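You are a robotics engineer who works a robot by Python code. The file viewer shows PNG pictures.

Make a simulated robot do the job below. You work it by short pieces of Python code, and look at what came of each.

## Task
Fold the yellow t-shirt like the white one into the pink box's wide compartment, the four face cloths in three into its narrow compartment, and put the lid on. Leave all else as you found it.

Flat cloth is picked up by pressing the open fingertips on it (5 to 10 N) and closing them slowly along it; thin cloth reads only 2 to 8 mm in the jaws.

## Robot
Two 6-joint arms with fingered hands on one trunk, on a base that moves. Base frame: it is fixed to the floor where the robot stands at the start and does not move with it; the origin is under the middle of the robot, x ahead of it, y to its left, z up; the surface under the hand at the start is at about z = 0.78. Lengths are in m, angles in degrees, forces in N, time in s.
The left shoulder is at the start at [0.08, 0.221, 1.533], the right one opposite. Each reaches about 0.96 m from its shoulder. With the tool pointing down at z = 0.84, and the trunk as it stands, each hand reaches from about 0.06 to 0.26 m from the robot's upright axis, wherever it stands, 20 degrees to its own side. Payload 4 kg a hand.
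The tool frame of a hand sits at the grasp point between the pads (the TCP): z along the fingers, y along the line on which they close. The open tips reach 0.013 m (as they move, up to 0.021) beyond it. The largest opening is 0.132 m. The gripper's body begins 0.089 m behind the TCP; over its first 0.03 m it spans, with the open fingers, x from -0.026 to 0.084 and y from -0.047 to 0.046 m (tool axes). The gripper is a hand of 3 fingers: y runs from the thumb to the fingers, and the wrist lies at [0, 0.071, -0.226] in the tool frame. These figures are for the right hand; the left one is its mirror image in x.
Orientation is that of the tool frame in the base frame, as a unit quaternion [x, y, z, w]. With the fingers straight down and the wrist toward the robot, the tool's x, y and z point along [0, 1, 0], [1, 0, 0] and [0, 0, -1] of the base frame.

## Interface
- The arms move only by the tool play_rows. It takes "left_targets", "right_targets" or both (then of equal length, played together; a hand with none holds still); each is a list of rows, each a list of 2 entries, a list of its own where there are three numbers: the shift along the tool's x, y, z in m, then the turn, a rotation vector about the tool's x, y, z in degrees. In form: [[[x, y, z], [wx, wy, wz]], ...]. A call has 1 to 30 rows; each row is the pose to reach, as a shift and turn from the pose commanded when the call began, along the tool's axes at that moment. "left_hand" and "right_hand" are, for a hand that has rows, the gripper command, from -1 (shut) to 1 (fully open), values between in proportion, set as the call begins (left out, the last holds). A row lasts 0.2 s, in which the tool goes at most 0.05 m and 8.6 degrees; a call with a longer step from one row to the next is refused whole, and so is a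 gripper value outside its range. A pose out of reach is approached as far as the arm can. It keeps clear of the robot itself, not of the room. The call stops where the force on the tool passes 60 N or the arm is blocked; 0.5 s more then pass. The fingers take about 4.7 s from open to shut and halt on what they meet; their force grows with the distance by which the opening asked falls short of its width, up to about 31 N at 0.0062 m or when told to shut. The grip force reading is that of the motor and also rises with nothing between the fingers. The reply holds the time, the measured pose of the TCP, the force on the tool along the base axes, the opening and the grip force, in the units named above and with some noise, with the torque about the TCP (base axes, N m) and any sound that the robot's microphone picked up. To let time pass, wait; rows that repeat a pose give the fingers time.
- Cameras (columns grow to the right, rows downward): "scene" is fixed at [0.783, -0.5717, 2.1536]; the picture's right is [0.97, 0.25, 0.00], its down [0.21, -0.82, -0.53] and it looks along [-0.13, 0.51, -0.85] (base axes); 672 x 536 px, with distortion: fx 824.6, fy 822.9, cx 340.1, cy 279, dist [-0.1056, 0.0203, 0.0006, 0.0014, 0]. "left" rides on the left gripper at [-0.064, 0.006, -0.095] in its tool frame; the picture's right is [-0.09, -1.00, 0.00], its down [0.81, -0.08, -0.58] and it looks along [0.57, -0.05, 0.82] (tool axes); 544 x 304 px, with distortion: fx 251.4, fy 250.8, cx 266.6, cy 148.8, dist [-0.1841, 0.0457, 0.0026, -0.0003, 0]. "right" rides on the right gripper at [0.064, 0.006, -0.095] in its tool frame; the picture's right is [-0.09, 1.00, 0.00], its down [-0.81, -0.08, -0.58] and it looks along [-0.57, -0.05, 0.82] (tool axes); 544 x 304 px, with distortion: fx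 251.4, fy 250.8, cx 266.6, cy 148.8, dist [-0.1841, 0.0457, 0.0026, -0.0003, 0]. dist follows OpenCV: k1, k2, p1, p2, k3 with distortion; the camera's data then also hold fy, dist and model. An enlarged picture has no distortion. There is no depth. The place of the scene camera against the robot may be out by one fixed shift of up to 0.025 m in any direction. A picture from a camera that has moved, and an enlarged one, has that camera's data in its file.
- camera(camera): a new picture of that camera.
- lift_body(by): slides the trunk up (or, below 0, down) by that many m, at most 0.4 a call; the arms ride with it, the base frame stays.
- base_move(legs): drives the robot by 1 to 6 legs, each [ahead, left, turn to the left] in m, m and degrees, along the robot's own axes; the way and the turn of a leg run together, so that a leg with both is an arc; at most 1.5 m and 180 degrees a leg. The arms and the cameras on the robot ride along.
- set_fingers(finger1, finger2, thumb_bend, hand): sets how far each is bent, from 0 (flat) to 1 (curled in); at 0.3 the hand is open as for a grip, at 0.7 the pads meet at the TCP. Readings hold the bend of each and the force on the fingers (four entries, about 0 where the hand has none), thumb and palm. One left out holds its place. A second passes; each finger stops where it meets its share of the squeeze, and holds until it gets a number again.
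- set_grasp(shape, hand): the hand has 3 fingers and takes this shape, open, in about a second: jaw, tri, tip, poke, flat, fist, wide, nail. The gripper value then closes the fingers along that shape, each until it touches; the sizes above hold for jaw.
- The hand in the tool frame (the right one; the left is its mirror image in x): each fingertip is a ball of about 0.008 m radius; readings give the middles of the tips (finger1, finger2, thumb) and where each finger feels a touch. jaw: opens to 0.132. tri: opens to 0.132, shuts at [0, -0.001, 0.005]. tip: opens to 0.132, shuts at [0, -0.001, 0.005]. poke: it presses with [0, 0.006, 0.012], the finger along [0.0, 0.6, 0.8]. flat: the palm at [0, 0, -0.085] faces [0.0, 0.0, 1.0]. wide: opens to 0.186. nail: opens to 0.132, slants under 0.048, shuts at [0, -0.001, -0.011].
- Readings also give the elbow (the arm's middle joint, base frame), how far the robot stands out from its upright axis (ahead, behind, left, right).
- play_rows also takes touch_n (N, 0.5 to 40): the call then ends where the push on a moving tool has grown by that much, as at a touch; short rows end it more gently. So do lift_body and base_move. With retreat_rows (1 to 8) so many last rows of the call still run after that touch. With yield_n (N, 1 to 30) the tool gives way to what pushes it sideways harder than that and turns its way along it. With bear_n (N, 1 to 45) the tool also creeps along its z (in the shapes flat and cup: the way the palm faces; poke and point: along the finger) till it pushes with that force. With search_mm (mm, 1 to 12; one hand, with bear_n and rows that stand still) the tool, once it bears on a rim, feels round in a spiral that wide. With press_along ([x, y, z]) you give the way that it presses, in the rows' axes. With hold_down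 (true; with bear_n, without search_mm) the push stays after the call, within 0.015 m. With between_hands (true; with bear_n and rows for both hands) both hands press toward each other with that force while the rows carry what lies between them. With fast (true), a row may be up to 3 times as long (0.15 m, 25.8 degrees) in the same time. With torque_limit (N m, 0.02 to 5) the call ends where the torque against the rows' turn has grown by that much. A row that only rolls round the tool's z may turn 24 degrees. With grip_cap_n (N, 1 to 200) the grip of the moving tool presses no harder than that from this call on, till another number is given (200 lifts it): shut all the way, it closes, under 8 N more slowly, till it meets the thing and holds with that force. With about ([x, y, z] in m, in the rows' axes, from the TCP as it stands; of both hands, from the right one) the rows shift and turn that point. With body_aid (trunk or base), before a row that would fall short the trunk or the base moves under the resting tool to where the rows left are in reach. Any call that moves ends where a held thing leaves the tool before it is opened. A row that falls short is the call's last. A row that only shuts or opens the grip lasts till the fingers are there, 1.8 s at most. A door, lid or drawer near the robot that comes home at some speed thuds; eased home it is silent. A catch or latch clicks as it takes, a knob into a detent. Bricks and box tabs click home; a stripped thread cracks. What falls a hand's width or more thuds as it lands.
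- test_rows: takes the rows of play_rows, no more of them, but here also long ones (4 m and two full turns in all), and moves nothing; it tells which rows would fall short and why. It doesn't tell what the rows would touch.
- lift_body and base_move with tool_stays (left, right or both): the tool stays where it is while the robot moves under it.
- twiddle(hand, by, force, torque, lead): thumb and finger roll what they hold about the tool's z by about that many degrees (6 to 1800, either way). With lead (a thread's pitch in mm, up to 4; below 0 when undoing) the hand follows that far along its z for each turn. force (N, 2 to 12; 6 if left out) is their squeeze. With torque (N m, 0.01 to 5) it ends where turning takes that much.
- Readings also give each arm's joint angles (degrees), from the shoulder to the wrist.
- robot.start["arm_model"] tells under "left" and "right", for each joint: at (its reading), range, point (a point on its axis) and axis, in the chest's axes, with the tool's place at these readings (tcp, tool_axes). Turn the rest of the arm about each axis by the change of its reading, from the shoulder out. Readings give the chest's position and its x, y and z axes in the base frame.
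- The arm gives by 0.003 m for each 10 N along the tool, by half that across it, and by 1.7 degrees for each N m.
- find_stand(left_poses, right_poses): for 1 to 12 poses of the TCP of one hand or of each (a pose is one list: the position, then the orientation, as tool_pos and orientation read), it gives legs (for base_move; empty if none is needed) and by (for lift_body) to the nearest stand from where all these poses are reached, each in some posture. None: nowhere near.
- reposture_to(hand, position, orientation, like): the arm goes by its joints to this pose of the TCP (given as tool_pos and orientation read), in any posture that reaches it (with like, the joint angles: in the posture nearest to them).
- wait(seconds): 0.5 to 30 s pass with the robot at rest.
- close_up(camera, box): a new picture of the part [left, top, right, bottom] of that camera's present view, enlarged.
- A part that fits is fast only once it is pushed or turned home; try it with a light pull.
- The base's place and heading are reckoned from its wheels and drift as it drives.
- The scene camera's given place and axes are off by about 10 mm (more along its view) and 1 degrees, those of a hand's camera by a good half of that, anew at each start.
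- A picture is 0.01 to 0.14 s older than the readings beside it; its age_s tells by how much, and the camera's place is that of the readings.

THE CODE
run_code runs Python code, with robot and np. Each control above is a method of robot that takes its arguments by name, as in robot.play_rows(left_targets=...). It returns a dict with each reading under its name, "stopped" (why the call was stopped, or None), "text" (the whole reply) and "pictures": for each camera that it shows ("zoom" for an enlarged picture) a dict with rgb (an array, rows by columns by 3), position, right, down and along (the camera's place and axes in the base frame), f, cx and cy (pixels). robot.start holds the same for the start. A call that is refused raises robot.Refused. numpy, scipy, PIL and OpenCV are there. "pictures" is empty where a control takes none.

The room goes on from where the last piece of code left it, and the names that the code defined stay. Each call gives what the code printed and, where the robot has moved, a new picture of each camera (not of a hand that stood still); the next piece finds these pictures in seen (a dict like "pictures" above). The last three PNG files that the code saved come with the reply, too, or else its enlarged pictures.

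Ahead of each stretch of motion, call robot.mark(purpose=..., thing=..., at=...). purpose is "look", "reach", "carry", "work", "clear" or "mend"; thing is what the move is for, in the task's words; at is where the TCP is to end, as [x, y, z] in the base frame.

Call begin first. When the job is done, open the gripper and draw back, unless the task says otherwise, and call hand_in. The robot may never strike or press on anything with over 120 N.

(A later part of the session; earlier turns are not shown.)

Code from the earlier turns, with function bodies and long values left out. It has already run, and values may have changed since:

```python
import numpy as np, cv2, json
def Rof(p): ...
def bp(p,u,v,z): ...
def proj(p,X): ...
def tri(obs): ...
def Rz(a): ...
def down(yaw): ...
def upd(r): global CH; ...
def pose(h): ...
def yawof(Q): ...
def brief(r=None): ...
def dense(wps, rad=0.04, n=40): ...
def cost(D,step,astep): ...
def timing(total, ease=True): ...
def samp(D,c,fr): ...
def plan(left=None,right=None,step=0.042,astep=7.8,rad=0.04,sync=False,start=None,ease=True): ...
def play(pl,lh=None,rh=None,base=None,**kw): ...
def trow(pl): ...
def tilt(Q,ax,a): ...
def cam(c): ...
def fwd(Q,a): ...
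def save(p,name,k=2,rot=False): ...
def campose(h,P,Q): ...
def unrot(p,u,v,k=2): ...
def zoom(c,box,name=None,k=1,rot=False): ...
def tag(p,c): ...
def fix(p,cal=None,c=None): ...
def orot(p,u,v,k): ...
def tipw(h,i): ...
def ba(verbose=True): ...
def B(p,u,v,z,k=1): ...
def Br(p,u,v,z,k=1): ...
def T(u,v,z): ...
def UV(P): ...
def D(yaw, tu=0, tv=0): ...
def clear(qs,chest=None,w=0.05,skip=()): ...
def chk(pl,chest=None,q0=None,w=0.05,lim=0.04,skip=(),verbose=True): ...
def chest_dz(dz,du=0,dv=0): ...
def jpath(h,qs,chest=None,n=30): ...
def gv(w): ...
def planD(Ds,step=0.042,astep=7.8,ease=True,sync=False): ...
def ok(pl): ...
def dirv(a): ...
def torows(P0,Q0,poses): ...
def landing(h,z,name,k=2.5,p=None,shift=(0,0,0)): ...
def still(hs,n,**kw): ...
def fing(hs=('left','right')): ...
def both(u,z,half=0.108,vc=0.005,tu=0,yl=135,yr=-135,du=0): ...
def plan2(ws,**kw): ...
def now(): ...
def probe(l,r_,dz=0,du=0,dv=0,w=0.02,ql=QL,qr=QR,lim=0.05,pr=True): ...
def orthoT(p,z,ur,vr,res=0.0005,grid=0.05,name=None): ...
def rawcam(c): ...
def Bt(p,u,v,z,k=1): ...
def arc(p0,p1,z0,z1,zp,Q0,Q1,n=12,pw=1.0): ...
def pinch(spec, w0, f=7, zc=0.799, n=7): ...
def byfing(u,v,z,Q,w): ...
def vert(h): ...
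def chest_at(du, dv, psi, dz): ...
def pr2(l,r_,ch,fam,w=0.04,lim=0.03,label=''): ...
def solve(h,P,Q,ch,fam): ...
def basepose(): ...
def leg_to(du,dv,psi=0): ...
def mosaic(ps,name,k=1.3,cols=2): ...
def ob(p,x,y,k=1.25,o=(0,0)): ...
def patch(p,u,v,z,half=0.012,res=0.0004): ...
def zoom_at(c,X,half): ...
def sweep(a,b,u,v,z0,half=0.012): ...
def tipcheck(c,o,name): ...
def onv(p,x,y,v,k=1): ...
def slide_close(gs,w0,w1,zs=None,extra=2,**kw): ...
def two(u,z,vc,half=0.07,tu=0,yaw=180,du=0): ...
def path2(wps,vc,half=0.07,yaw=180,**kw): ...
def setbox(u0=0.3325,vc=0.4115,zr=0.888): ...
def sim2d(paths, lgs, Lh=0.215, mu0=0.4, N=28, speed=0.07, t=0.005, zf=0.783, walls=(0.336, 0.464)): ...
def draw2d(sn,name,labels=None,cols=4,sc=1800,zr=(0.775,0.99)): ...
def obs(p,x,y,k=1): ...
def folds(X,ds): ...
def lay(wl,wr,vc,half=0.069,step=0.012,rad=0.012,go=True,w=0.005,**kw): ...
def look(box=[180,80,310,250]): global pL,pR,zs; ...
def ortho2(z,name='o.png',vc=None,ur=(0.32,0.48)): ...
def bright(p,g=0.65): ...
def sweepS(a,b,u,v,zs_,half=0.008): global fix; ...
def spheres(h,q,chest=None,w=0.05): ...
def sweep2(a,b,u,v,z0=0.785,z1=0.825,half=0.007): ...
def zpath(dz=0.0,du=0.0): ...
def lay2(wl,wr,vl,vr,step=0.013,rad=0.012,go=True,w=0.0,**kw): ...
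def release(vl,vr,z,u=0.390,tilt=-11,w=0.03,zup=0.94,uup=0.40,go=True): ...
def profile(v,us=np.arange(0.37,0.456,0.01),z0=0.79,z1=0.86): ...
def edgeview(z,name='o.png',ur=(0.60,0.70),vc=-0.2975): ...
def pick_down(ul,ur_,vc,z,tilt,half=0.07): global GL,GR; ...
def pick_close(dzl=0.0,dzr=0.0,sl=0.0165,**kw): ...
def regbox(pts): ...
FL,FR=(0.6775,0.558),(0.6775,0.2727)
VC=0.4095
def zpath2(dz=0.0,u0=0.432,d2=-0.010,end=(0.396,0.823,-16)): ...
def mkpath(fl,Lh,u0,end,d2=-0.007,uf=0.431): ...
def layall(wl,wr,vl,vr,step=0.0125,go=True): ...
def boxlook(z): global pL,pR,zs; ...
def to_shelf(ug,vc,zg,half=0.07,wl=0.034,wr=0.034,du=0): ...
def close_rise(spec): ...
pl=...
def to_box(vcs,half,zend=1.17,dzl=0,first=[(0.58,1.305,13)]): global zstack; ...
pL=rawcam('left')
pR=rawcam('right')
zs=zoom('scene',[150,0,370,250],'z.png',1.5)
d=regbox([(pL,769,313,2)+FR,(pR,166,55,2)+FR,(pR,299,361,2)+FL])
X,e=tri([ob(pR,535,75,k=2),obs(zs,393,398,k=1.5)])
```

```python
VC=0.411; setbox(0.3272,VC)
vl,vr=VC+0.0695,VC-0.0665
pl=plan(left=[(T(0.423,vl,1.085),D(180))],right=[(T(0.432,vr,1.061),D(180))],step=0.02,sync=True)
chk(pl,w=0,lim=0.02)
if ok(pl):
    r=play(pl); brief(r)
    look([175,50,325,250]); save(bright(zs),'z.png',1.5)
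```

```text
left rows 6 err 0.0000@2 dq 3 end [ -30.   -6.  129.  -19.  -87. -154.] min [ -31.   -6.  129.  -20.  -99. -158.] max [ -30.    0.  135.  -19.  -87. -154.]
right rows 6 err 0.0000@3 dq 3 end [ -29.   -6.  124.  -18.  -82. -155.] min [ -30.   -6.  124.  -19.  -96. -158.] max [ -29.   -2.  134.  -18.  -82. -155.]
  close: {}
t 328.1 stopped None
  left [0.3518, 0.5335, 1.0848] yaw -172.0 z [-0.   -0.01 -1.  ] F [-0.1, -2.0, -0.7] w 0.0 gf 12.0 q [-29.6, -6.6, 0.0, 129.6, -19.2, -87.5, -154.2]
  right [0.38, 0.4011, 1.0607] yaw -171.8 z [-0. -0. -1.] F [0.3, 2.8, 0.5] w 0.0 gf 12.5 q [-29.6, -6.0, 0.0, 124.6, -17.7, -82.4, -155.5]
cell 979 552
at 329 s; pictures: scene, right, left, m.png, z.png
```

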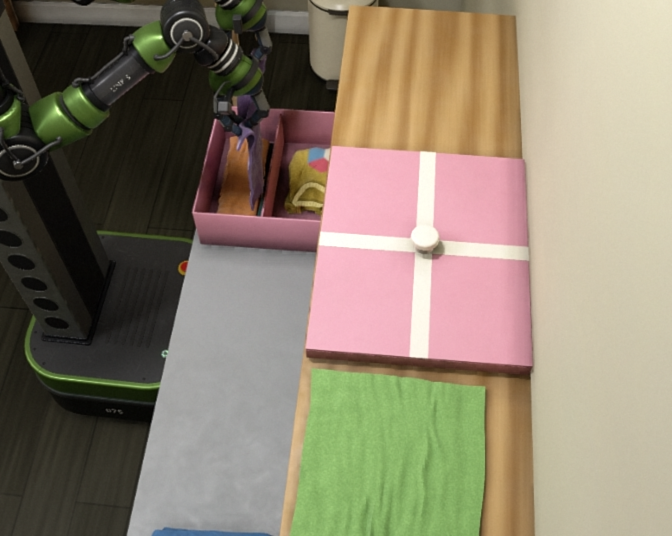

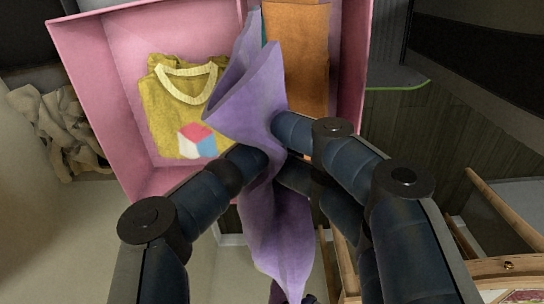

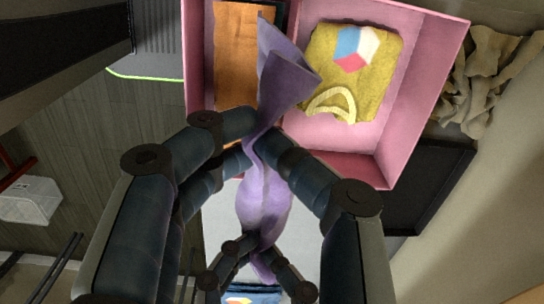

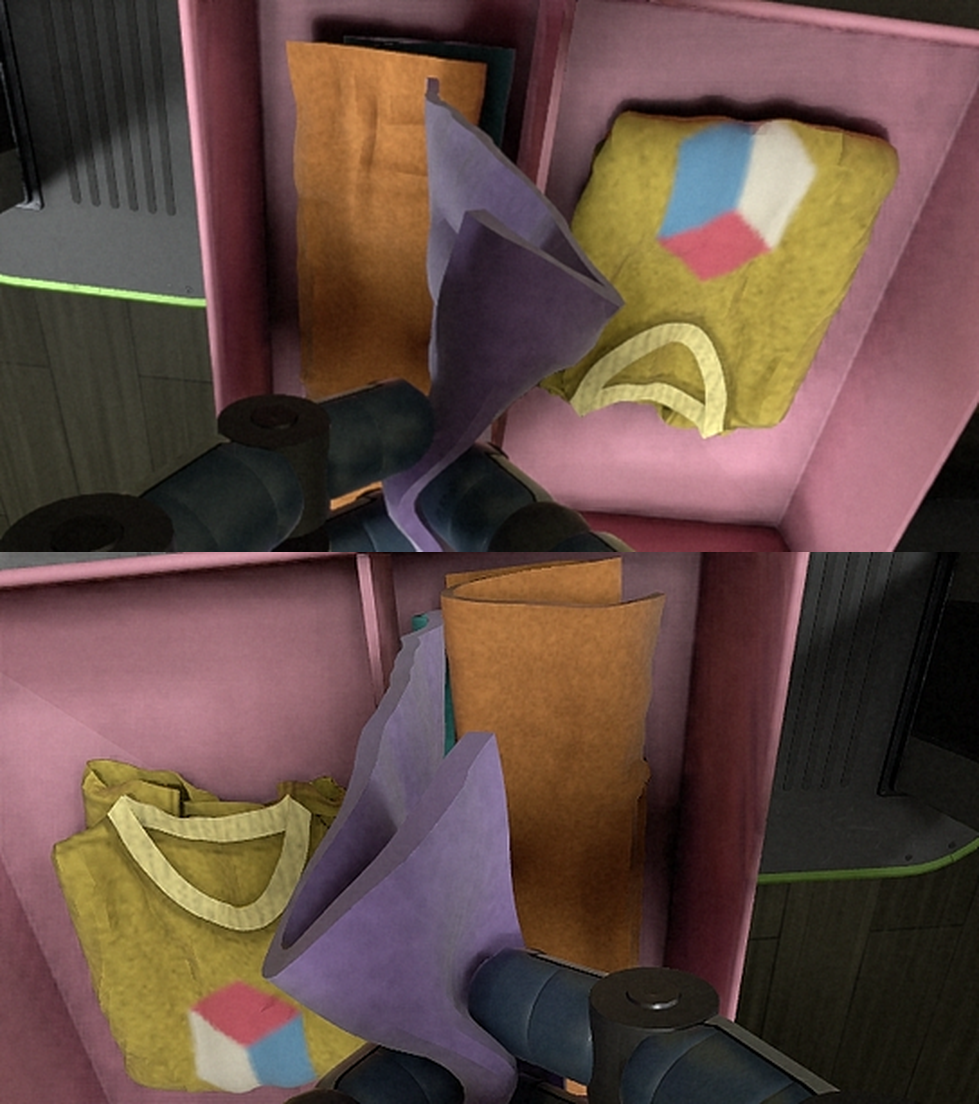

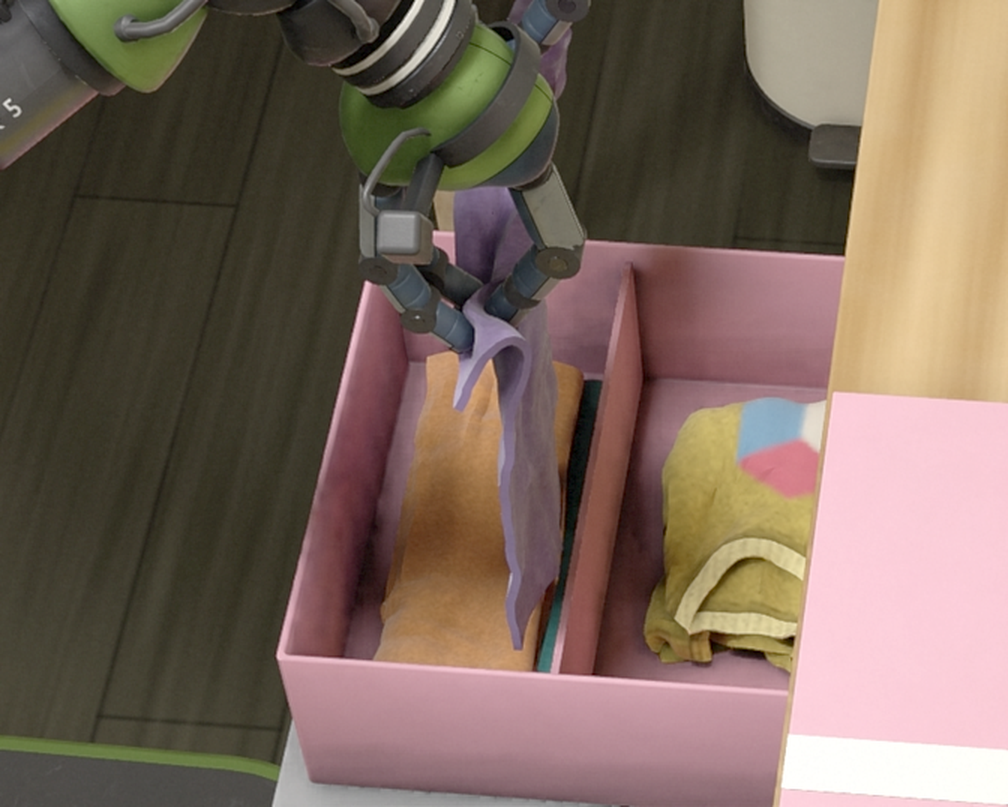

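```python
X,e=tri([ob(pR,260,7,k=1),obs(zs,517,648,k=1.5)]); print('botright',UV(X).round(4),np.round(e,4))
print('botleft',Bt(pL,261,11,0.877).round(4),'mid',UV(bp(obs(zs,0,0)[0],559/1.5,575/1.5,0.877)).round(3))
vl,vr=VC+0.069,VC-0.064
wl=[(0.430,1.0655,0),(0.432,1.0425,0),(0.431,1.0285,0),(0.40,1.0155,0),(0.368,0.9795,0),(0.358,0.947,0),(0.393,0.934,6),(0.431,0.915,14),(0.429,0.893,16),(0.41,0.884,2),(0.391,0.873,-10),(0.393,0.8625,-15)]
wr=[(0.422,1.0415,0),(0.422,1.0185,0),(0.421,1.0045,0),(0.396,0.9915,0),(0.368,0.9555,0),(0.358,0.923,0),(0.39,0.910,4),(0.427,0.893,6),(0.424,0.884,2),(0.405,0.886,-8),(0.388,0.882,-14),(0.401,0.863,-14)]
layall(wl,wr,vl,vr,step=0.013,go=False)
```

```text
botright [0.4396 0.2952 0.8702] [0.0016 0.0016]
botleft [0.4192 0.5205 0.877 ] mid [0.457 0.338 0.877]
left rows 26 err 0.0000@18 dq 10 end [ -27.   -7.   94.  -13.  -65. -149.] min [ -37.  -20.   94.  -45.  -84. -154.] max [ -27.   -7.  127.  -13.  -45. -121.]
right rows 26 err 0.0000@21 dq 5 end [ -28.   -5.   92.  -13.  -64. -150.] min [ -37.  -19.   92.  -29.  -80. -154.] max [ -28.   -5.  123.  -13.  -51. -137.]
  close: {'l:bD': (0.008, 'fing', 25), 'r:bD': (0.004, 'fing', 25)}
at 329 s; pictures: none, as the robot has not moved
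```

```python
wr=[(0.420,1.046,0),(0.419,1.023,0),(0.418,1.009,0),(0.394,0.996,0),(0.368,0.960,0),(0.358,0.927,0),(0.39,0.914,4),(0.428,0.897,7),(0.425,0.885,3),(0.405,0.885,-8),(0.388,0.881,-14),(0.400,0.863,-14)]
robot.mark(purpose='work',thing='face cloth',at=list(T(0.396,VC,0.863)))
layall(wl,wr,vl,vr,step=0.0125); boxlook(0.842)
```

```text
left rows 27 err 0.0000@18 dq 11 end [ -27.   -7.   94.  -13.  -65. -149.] min [ -37.  -20.   94.  -46.  -84. -154.] max [ -27.   -7.  127.  -13.  -44. -121.]
right rows 27 err 0.0000@26 dq 6 end [ -28.   -5.   92.  -13.  -64. -150.] min [ -37.  -19.   92.  -30.  -81. -154.] max [ -28.   -5.  124.  -13.  -51. -137.]
  close: {'l:bD': (0.008, 'fing', 26), 'r:bD': (0.005, 'fing', 26)}
t 335.7 None [([0.394, 0.481, 0.863], [-0.1, -0.5, -0.3], 0.0), ([0.401, 0.346, 0.863], [0.4, 0.7, -0.2], 0.0)]
cell 979 552
at 336 s; pictures: scene, right, left, m.png, o.png
```

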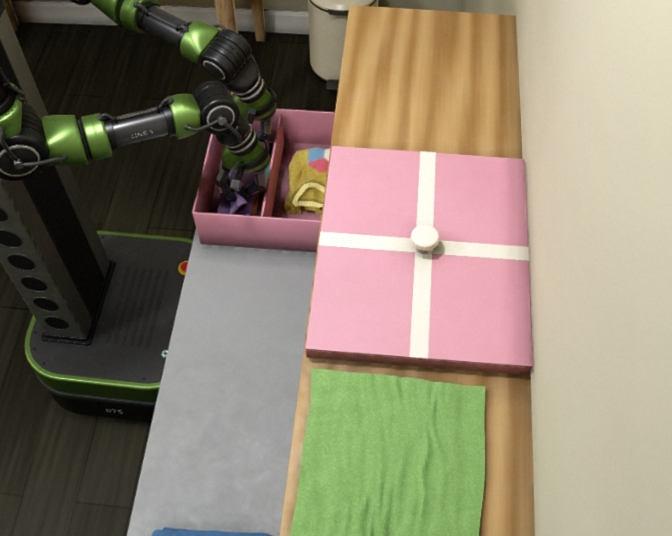

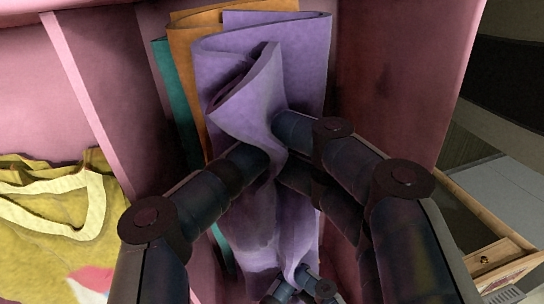

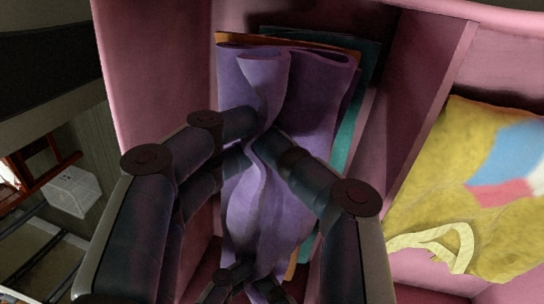

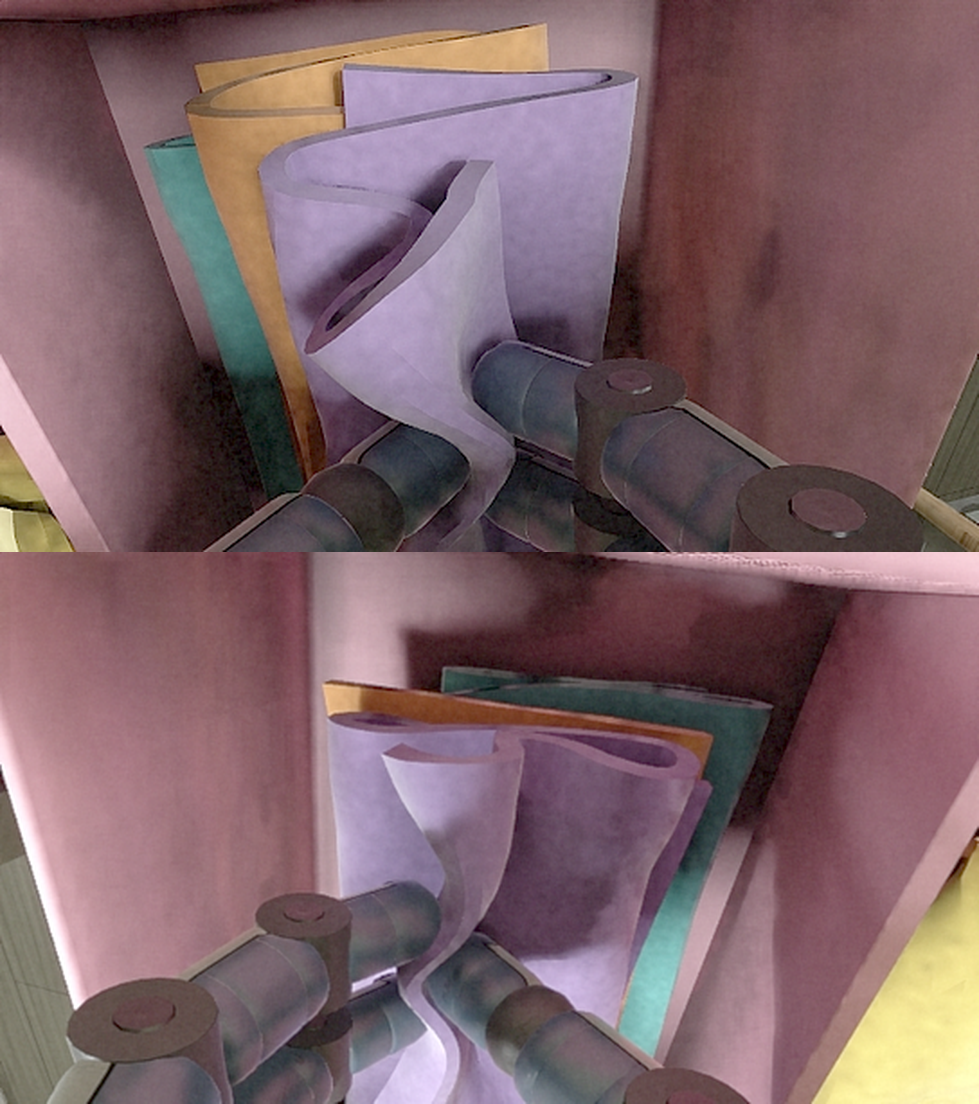

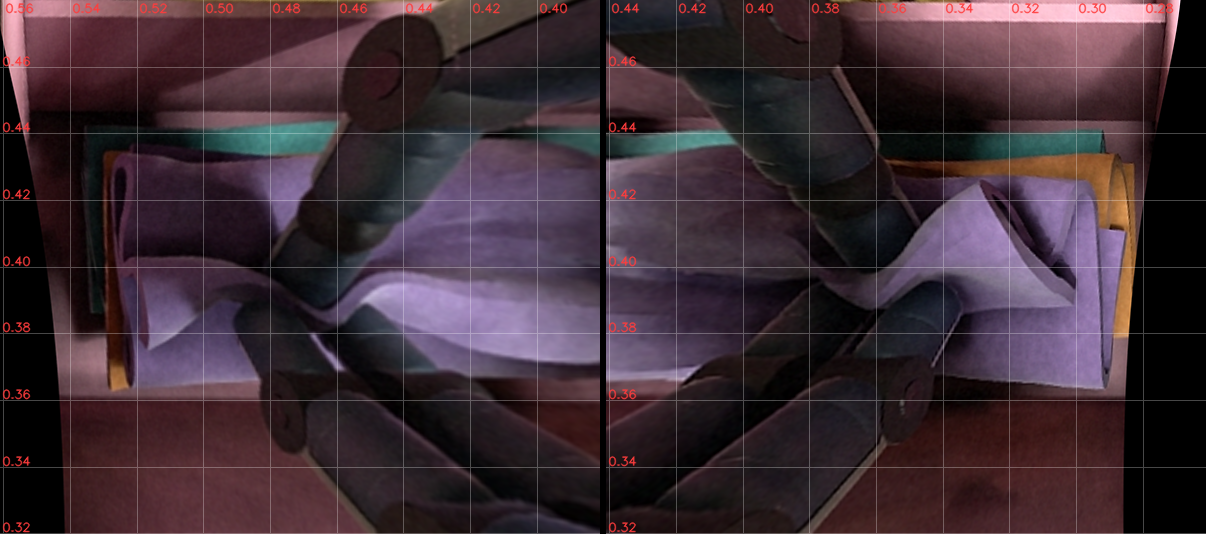

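```python
import inspect
print(brief() if callable(brief) else '')
```

```text
t 335.7 stopped None
  left [0.323, 0.5312, 0.8629] yaw -171.8 z [-0.26 -0.03 -0.97] F [-0.1, -0.5, -0.3] w 0.0 gf 11.9 q [-26.8, -7.3, 0.0, 94.0, -13.2, -65.1, -148.3]
  right [0.3486, 0.3982, 0.8629] yaw -172.1 z [-0.24 -0.03 -0.97] F [0.4, 0.7, -0.2] w 0.0 gf 11.6 q [-27.9, -5.6, 0.0, 92.4, -12.6, -63.8, -150.2]
None
at 336 s; pictures: none, as the robot has not moved
```

```python
import time
boxlook(0.84)
zoom('scene',[270,200,540,420],'s.png')
print(wl,wr)
```

```text
cell 979 552
[(0.43, 1.0655, 0), (0.432, 1.0425, 0), (0.431, 1.0285, 0), (0.4, 1.0155, 0), (0.368, 0.9795, 0), (0.358, 0.947, 0), (0.393, 0.934, 6), (0.431, 0.915, 14), (0.429, 0.893, 16), (0.41, 0.884, 2), (0.391, 0.873, -10), (0.393, 0.8625, -15)] [(0.42, 1.046, 0), (0.419, 1.023, 0), (0.418, 1.009, 0), (0.394, 0.996, 0), (0.368, 0.96, 0), (0.358, 0.927, 0), (0.39, 0.914, 4), (0.428, 0.897, 7), (0.425, 0.885, 3), (0.405, 0.885, -8), (0.388, 0.881, -14), (0.4, 0.863, -14)]
at 336 s; pictures: m.png, o.png, s.png
```

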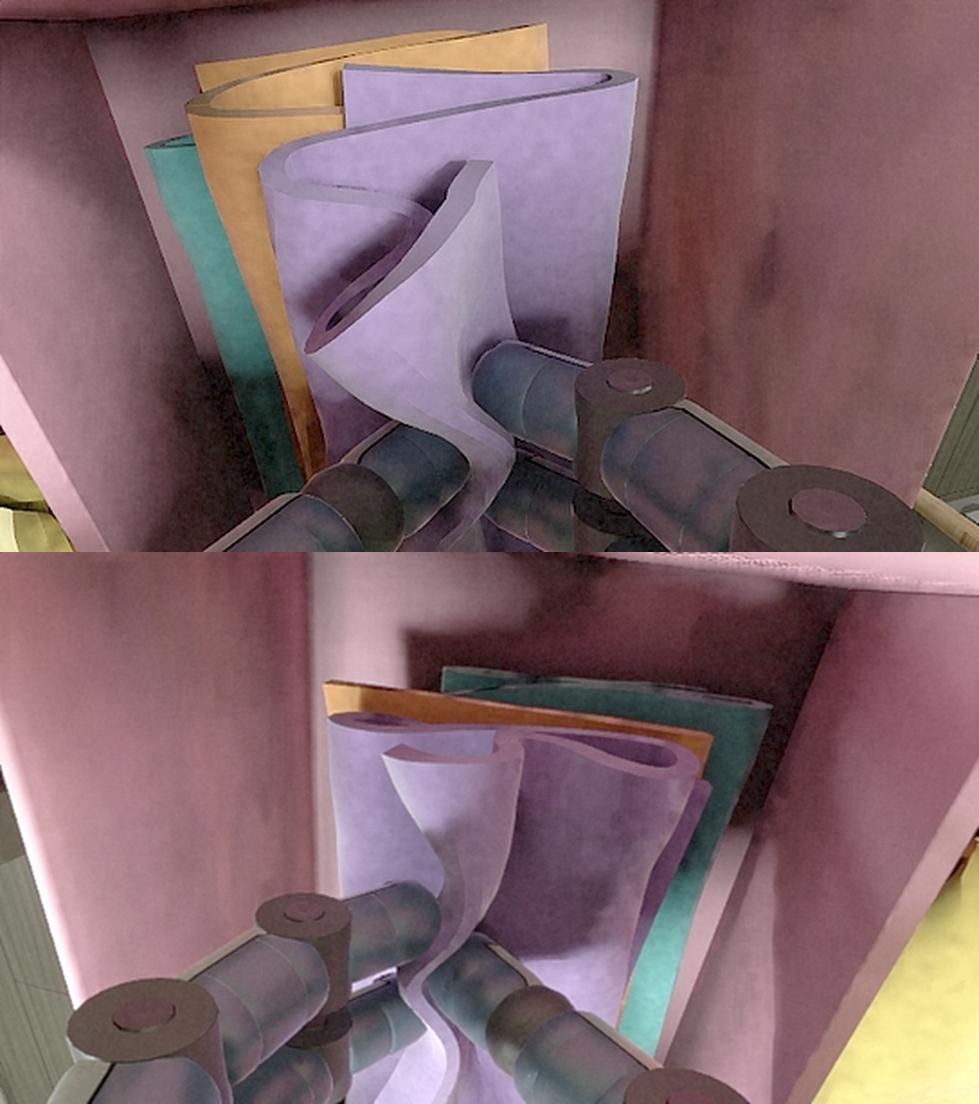

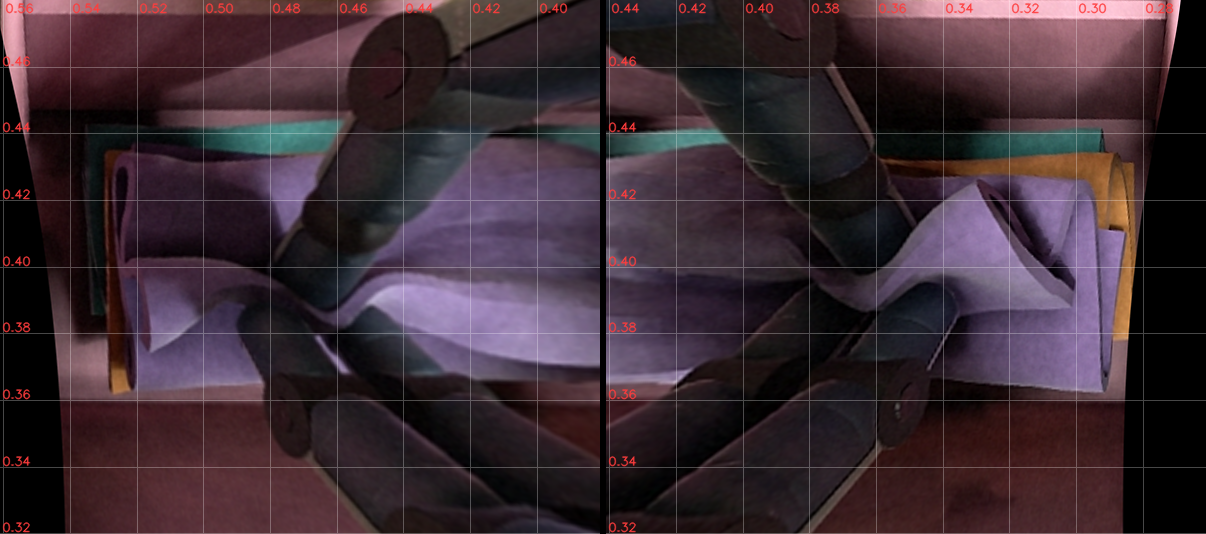

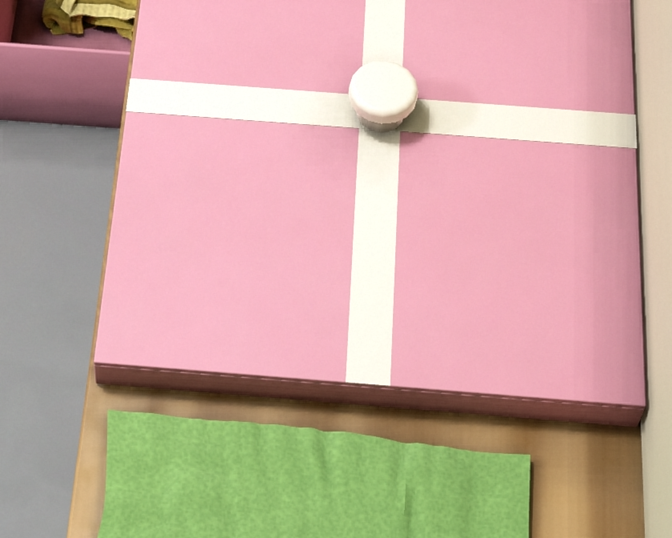

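```python
vl,vr=VC+0.068,VC-0.065
robot.mark(purpose='mend',thing='face cloth',at=list(T(0.435,VC,1.05)))
Ls=[(T(0.395,vl,0.92),D(180,-5)),(T(0.392,vl,1.00),D(180,0)),(T(0.405,vl,1.064),D(180,0)),(T(0.433,vl,1.066),D(180,0))]
Rs=[(T(0.398,vr,0.905),D(180,-5)),(T(0.392,vr,0.975),D(180,0)),(T(0.405,vr,1.037),D(180,0)),(T(0.433,vr,1.039),D(180,0))]
pl=plan(left=Ls,right=Rs,sync=True,step=0.02,rad=0.025)
chk(pl,w=0.0,lim=0.012)
if ok(pl):
    r=play(pl); brief(r)
pL=rawcam('left'); pR=rawcam('right')
a=zoom('right',[150,40,400,240]); c=zoom('left',[150,40,400,240]); mosaic([bright(x,0.6) for x in(a,c)],'m.png',1.8,1)
X=T(0.43,0.33,0.92); zs=zoom_at('scene',X,75) if False else None
ps=rawcam('scene'); print(proj(fix(ps),np.array([T(0.43,0.295,0.86),T(0.43,0.53,1.05)])))
```

```text
left rows 13 err 0.0000@7 dq 5 end [ -29.   -6.  126.  -19.  -84. -154.] min [ -33.  -15.   96.  -22.  -84. -154.] max [ -27.   -6.  128.  -14.  -65. -145.]
right rows 13 err 0.0000@7 dq 4 end [ -30.   -7.  121.  -18.  -79. -154.] min [ -33.  -14.   94.  -21.  -79. -154.] max [ -28.   -6.  124.  -13.  -63. -146.]
  close: {}
t 338.9 stopped None
  left [0.3617, 0.5354, 1.0657] yaw -171.8 z [ 0. -0. -1.] F [-0.5, -1.7, -0.6] w 0.0 gf 11.4 q [-28.8, -6.7, 0.0, 126.1, -19.1, -83.9, -153.7]
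  right [0.38, 0.4032, 1.0397] yaw -171.9 z [ 0. -0. -1.] F [-0.3, 1.3, -0.1] w 0.0 gf 12.5 q [-30.1, -7.1, 0.0, 121.9, -18.4, -78.8, -153.9]
cell 979 552
[[244.9803 214.8397]
 [253.8875  60.7512]]
at 340 s; pictures: scene, right, left, m.png
```

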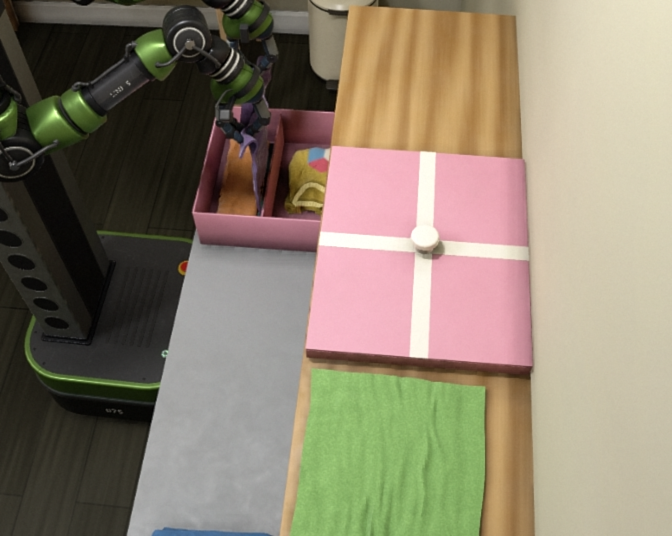

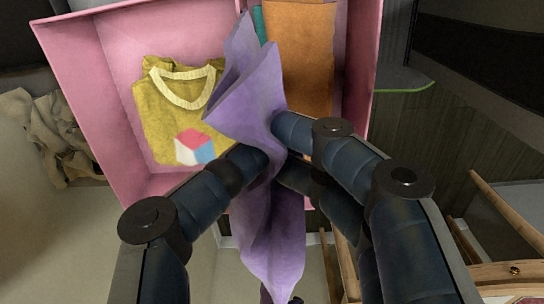

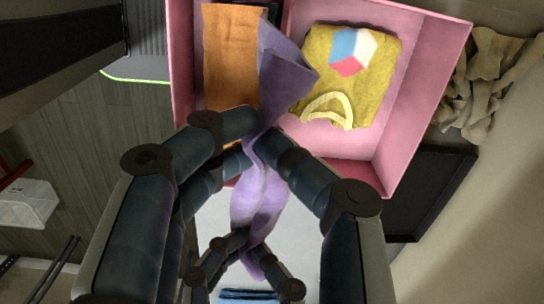

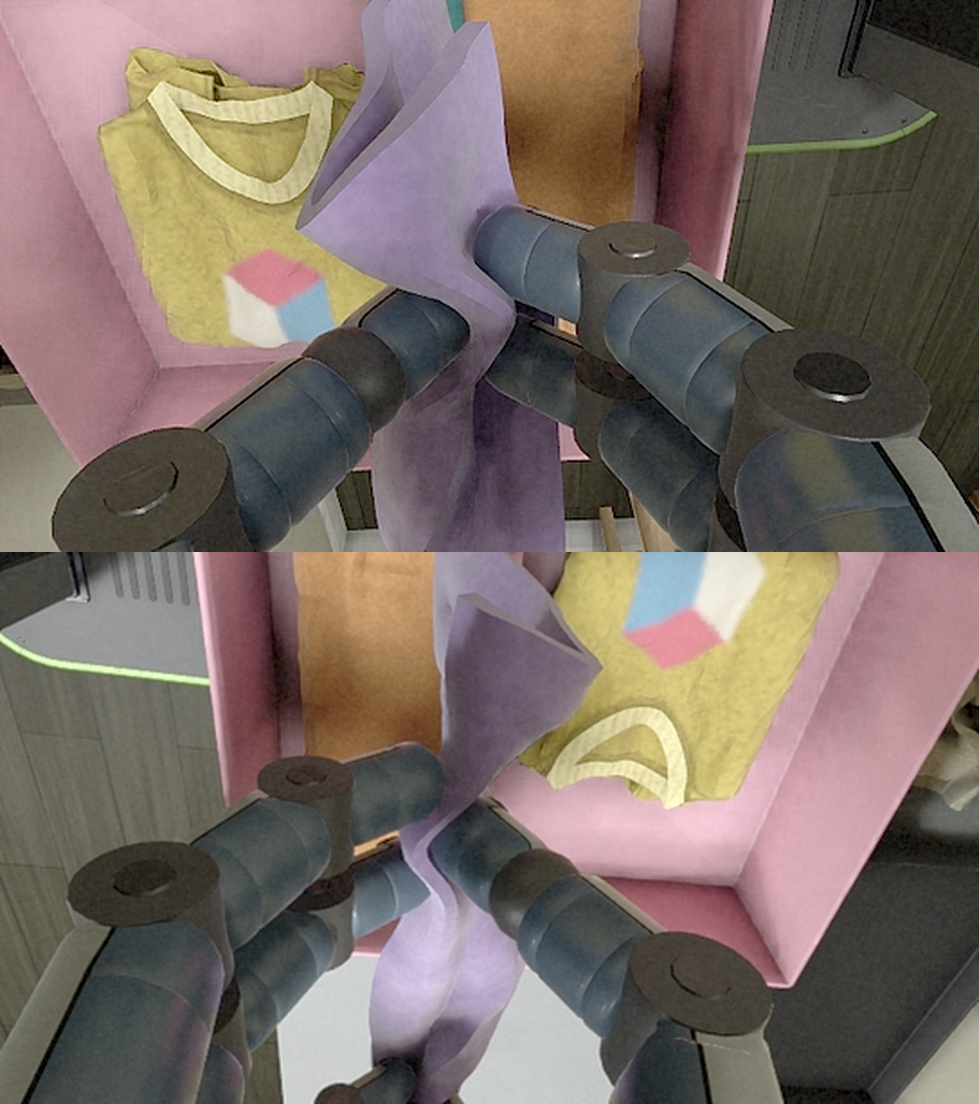

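```python
brief()
a=zoom('right',[190,0,330,78]); c=zoom('left',[200,0,340,78]); mosaic([bright(x,0.6) for x in(a,c)],'m.png',1.8,1)
zs=zoom('scene',[190,110,330,222],'s.png',1.5)
print(a['rgb'].shape,zs['rgb'].shape)
```

```text
t 338.9 stopped None
  left [0.3617, 0.5354, 1.0657] yaw -171.8 z [ 0. -0. -1.] F [-0.5, -1.7, -0.6] w 0.0 gf 11.4 q [-28.8, -6.7, 0.0, 126.1, -19.1, -83.9, -153.7]
  right [0.38, 0.4032, 1.0397] yaw -171.9 z [ 0. -0. -1.] F [-0.3, 1.3, -0.1] w 0.0 gf 12.5 q [-30.1, -7.1, 0.0, 121.9, -18.4, -78.8, -153.9]
cell 979 552
(307, 544, 3) (538, 672, 3)
at 343 s; pictures: m.png, s.png
```

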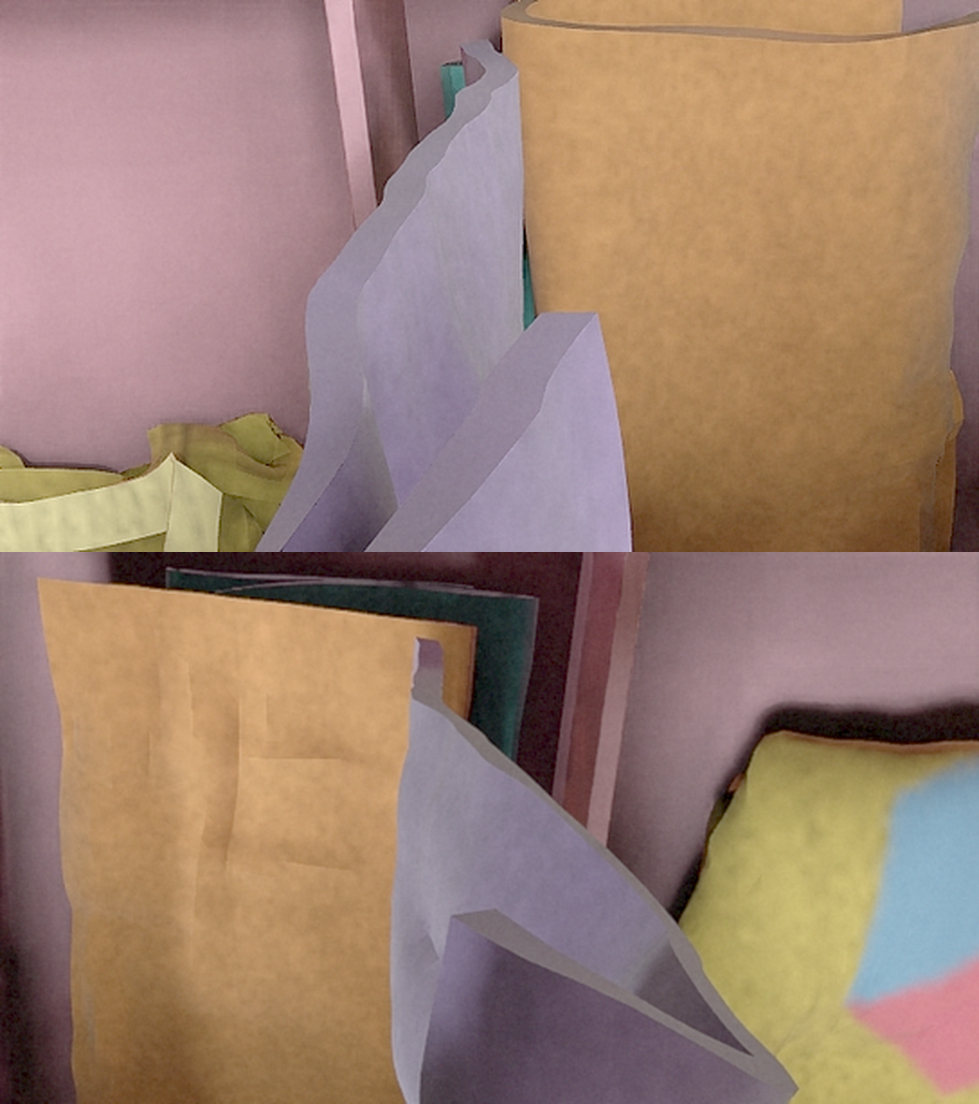

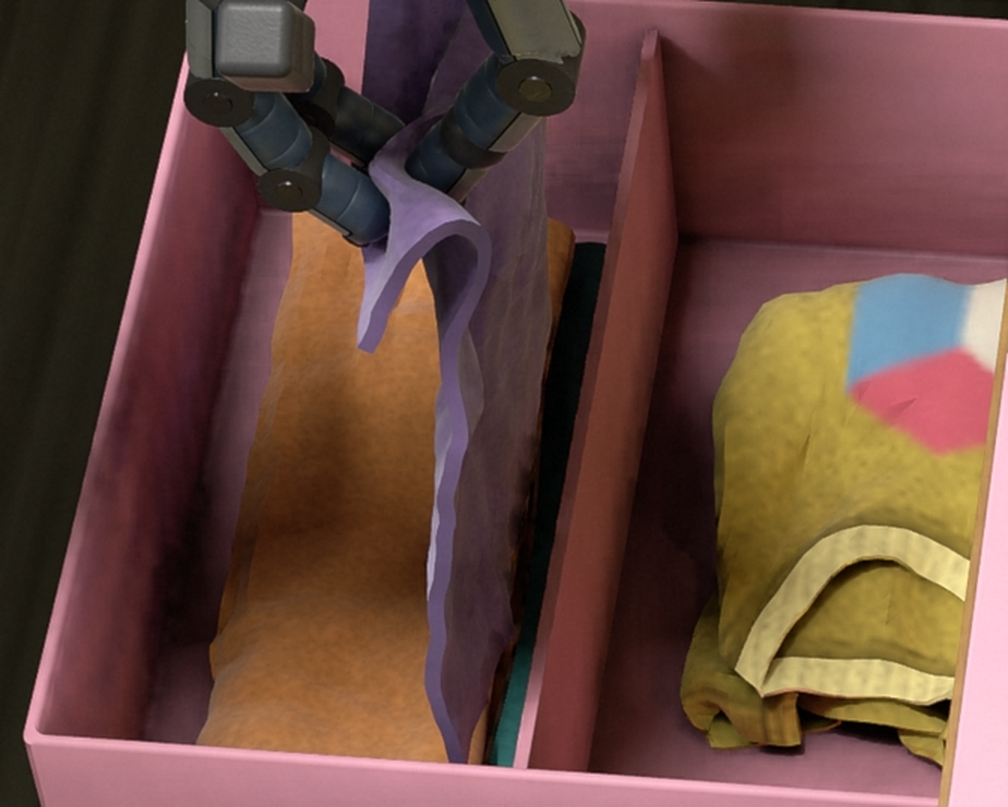

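```python
for nm,(x,y),(xs,ys) in [('R bottom',(476,45),(458,763)),('R hem corner',(568,316),(367,350))]:
    X,e=tri([ob(a,x,y,1.8),obs(zs,xs,ys,1.5)]); print(nm,UV(X).round(4),np.round(e,4))
for z in (0.83,0.84,0.85,0.86,0.87):
    print(z,'R',Bt(fix(a),476,45,z,1.8).round(4),'L',Bt(fix(c),428,640-552,z,1.8).round(4))
for z in (0.815,0.825): print('orange L',Bt(fix(c),40,580-552,z,1.8).round(4),Bt(fix(c),475,628-552,z,1.8).round(4),'R',Bt(fix(a),503,20,z,1.8).round(4),Bt(fix(a),975,30,z,1.8).round(4))
```

```text
R bottom [0.4413 0.2925 0.8556] [0.0001 0.0001]
R hem corner [0.4308 0.3016 1.0186] [0.0019 0.0019]
0.83 R [0.4465 0.289  0.83  ] L [0.4373 0.5268 0.83  ]
0.84 R [0.446  0.2886 0.84  ] L [0.4373 0.5277 0.84  ]
0.85 R [0.4455 0.2881 0.85  ] L [0.4373 0.5287 0.85  ]
0.86 R [0.445  0.2877 0.86  ] L [0.4373 0.5296 0.86  ]
0.87 R [0.4445 0.2872 0.87  ] L [0.4373 0.5305 0.87  ]
orange L [0.3585 0.5275 0.815 ] [0.4467 0.5286 0.815 ] R [0.4423 0.2864 0.815 ] [0.3613 0.2941 0.815 ]
orange L [0.3607 0.5284 0.825 ] [0.4465 0.5294 0.825 ] R [0.442 0.286 0.825] [0.3636 0.2936 0.825 ]
at 343 s; pictures: none, as the robot has not moved
```

```python
vl,vr=VC+0.0675,VC-0.064
def laypart(wl,wr,vl,vr,step=0.0125,go=True):
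    f=lambda a,v:(T(a[0],v,a[1]),D(180,a[2]))
    pl=plan(left=[f(a,vl) for a in wl],right=[f(a,vr) for a in wr],sync=True,step=step,rad=0.012)
    chk(pl,w=0.0,lim=0.012)
    if go and ok(pl):
        r=play(pl); print('t',r['time_s'],r['stopped'],[(UV(pose(h)[0]).round(3).tolist(),r[h+'_contact_force'],r[h+'_gripper_width']) for h in('left','right')])
robot.mark(purpose='work',thing='face cloth',at=list(T(0.358,VC,0.93)))
laypart([(0.435,1.0425,0),(0.434,1.027,0),(0.402,1.013,0),(0.368,0.977,0),(0.358,0.945,0)],
        [(0.431,1.012,0),(0.429,0.996,0),(0.399,0.982,0),(0.368,0.947,0),(0.358,0.916,0)],vl,vr)
boxlook(0.828)
```

```text
left rows 15 err 0.0000@14 dq 2 end [ -37.  -20.  117.  -26.  -66. -137.] min [ -37.  -20.  117.  -26.  -83. -154.] max [ -29.   -7.  125.  -19.  -66. -137.]
right rows 15 err 0.0000@14 dq 2 end [ -38.  -19.  111.  -26.  -61. -137.] min [ -38.  -19.  111.  -26.  -78. -154.] max [ -30.   -7.  121.  -18.  -61. -137.]
  close: {}
t 346.0 None [([0.358, 0.478, 0.945], [0.0, -0.5, -0.6], 0.0), ([0.358, 0.347, 0.916], [0.7, -0.1, 0.3], 0.0)]
cell 979 552
at 346 s; pictures: scene, right, left, m.png, o.png
```

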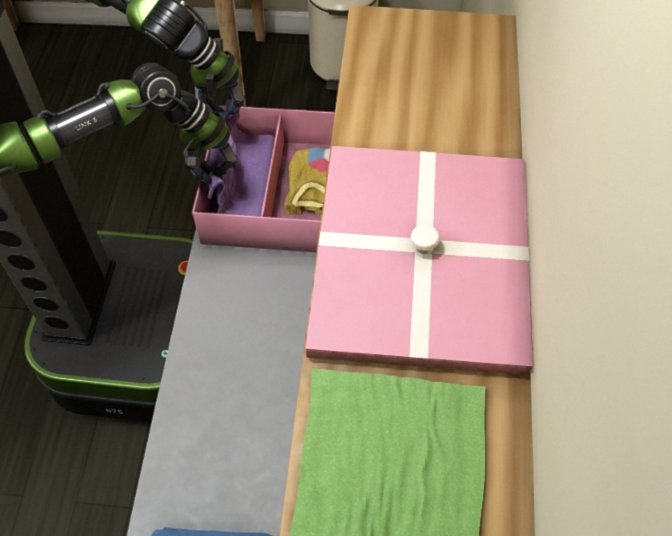

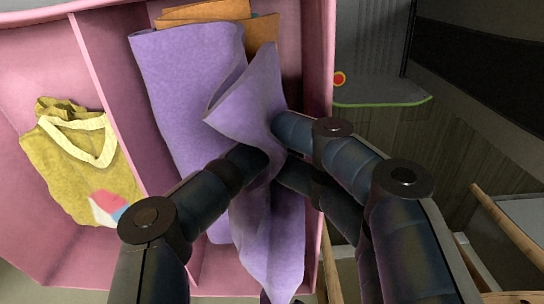

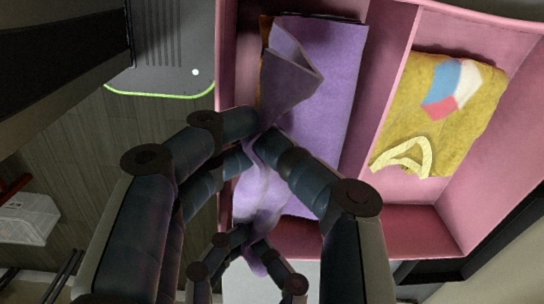

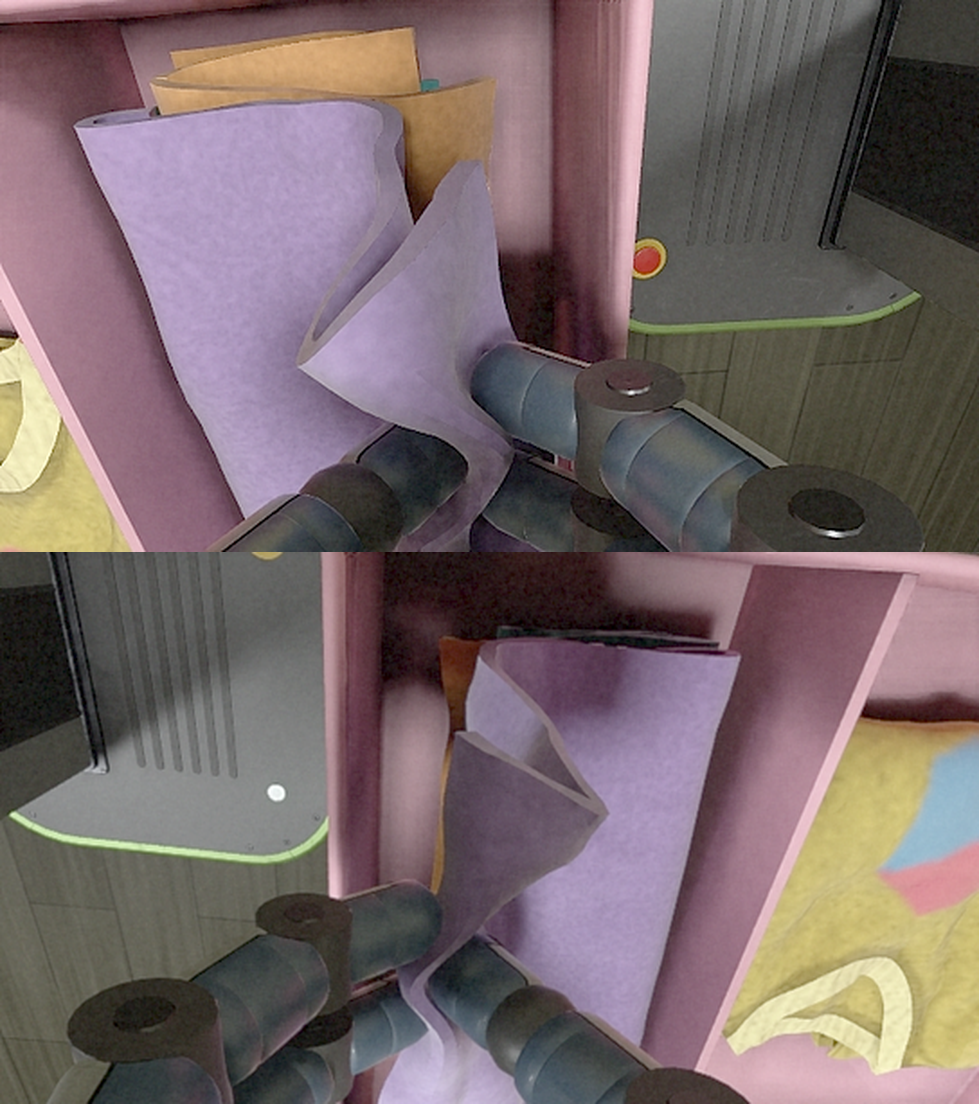

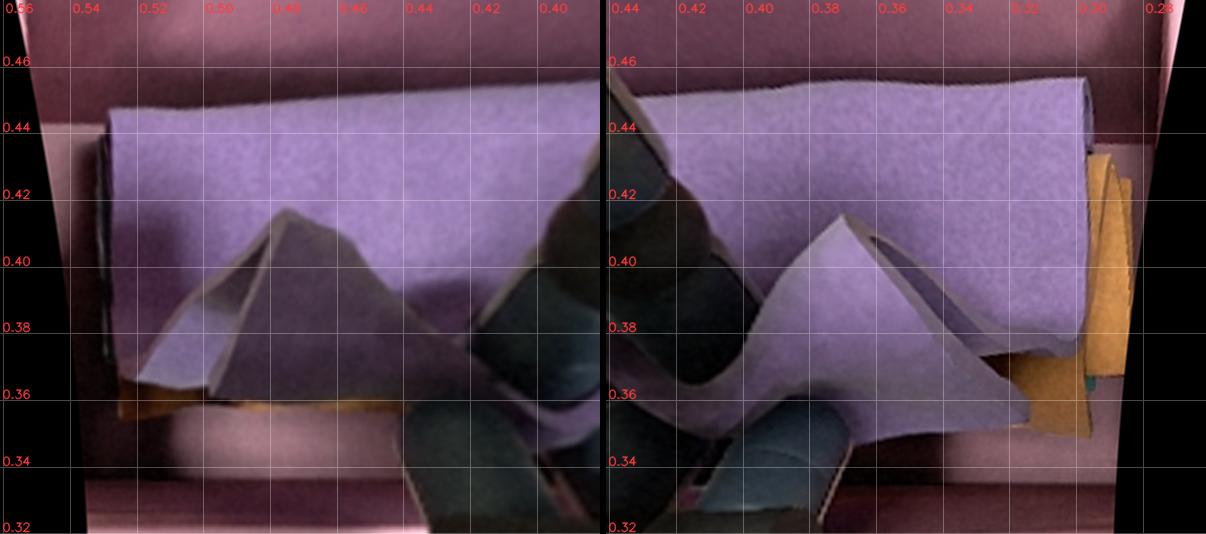

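```python
a0,c0=a,c
a1=zoom('right',[120,0,430,190]); c1=zoom('left',[120,0,430,190])
for nm,p0,q0,p1,q1 in [('R far fold',a0,(503,20),a1,(152,85)),('R hem',a0,(978,27),a1,(495,80)),('L hem',c0,(40,580-552),c1,(441,637-552)),('L teal near',c0,(168,570-552),c1,(499,628-552))]:
    X,e=tri([ob(p0,*q0,1.8),ob(p1,*q1,1.8)]); print(nm,UV(X).round(4),np.round(e,4))
a=zoom('right',[120,0,290,96]); c=zoom('left',[240,0,410,96]); mosaic([bright(x,0.5) for x in(a,c)],'m.png',1.8,1)
profile(0.41,np.arange(0.40,0.456,0.01)); profile(0.44,np.arange(0.40,0.456,0.01)); profile(0.38,np.arange(0.40,0.456,0.01))
```

```text
R far fold [0.4379 0.2909 0.8177] [0.0001 0.0001]
R hem [0.3471 0.3009 0.7801] [0.0004 0.0004]
L hem [0.3541 0.5236 0.8221] [0.0006 0.0006]
L teal near [0.3741 0.5254 0.792 ] [0.0002 0.0002]
cell 979 552
v 0.41 0.400:0.8580(0.7) 0.410:0.8105(0.8) 0.420:0.8210(0.7) 0.430:0.8340(0.9) 0.440:0.8340(0.8) 0.450:0.8305(1.0)
v 0.44 0.400:0.8130(0.7) 0.410:0.8075(0.6) 0.420:0.8425(0.4) 0.430:0.8165(0.7) 0.440:0.8515(0.5) 0.450:0.7935(0.4)
v 0.38 0.400:0.8235(0.8) 0.410:0.8255(0.3) 0.420:0.8295(0.7) 0.430:0.8060(0.6) 0.440:0.8135(0.6) 0.450:0.8350(0.9)
at 346 s; pictures: m.png
```

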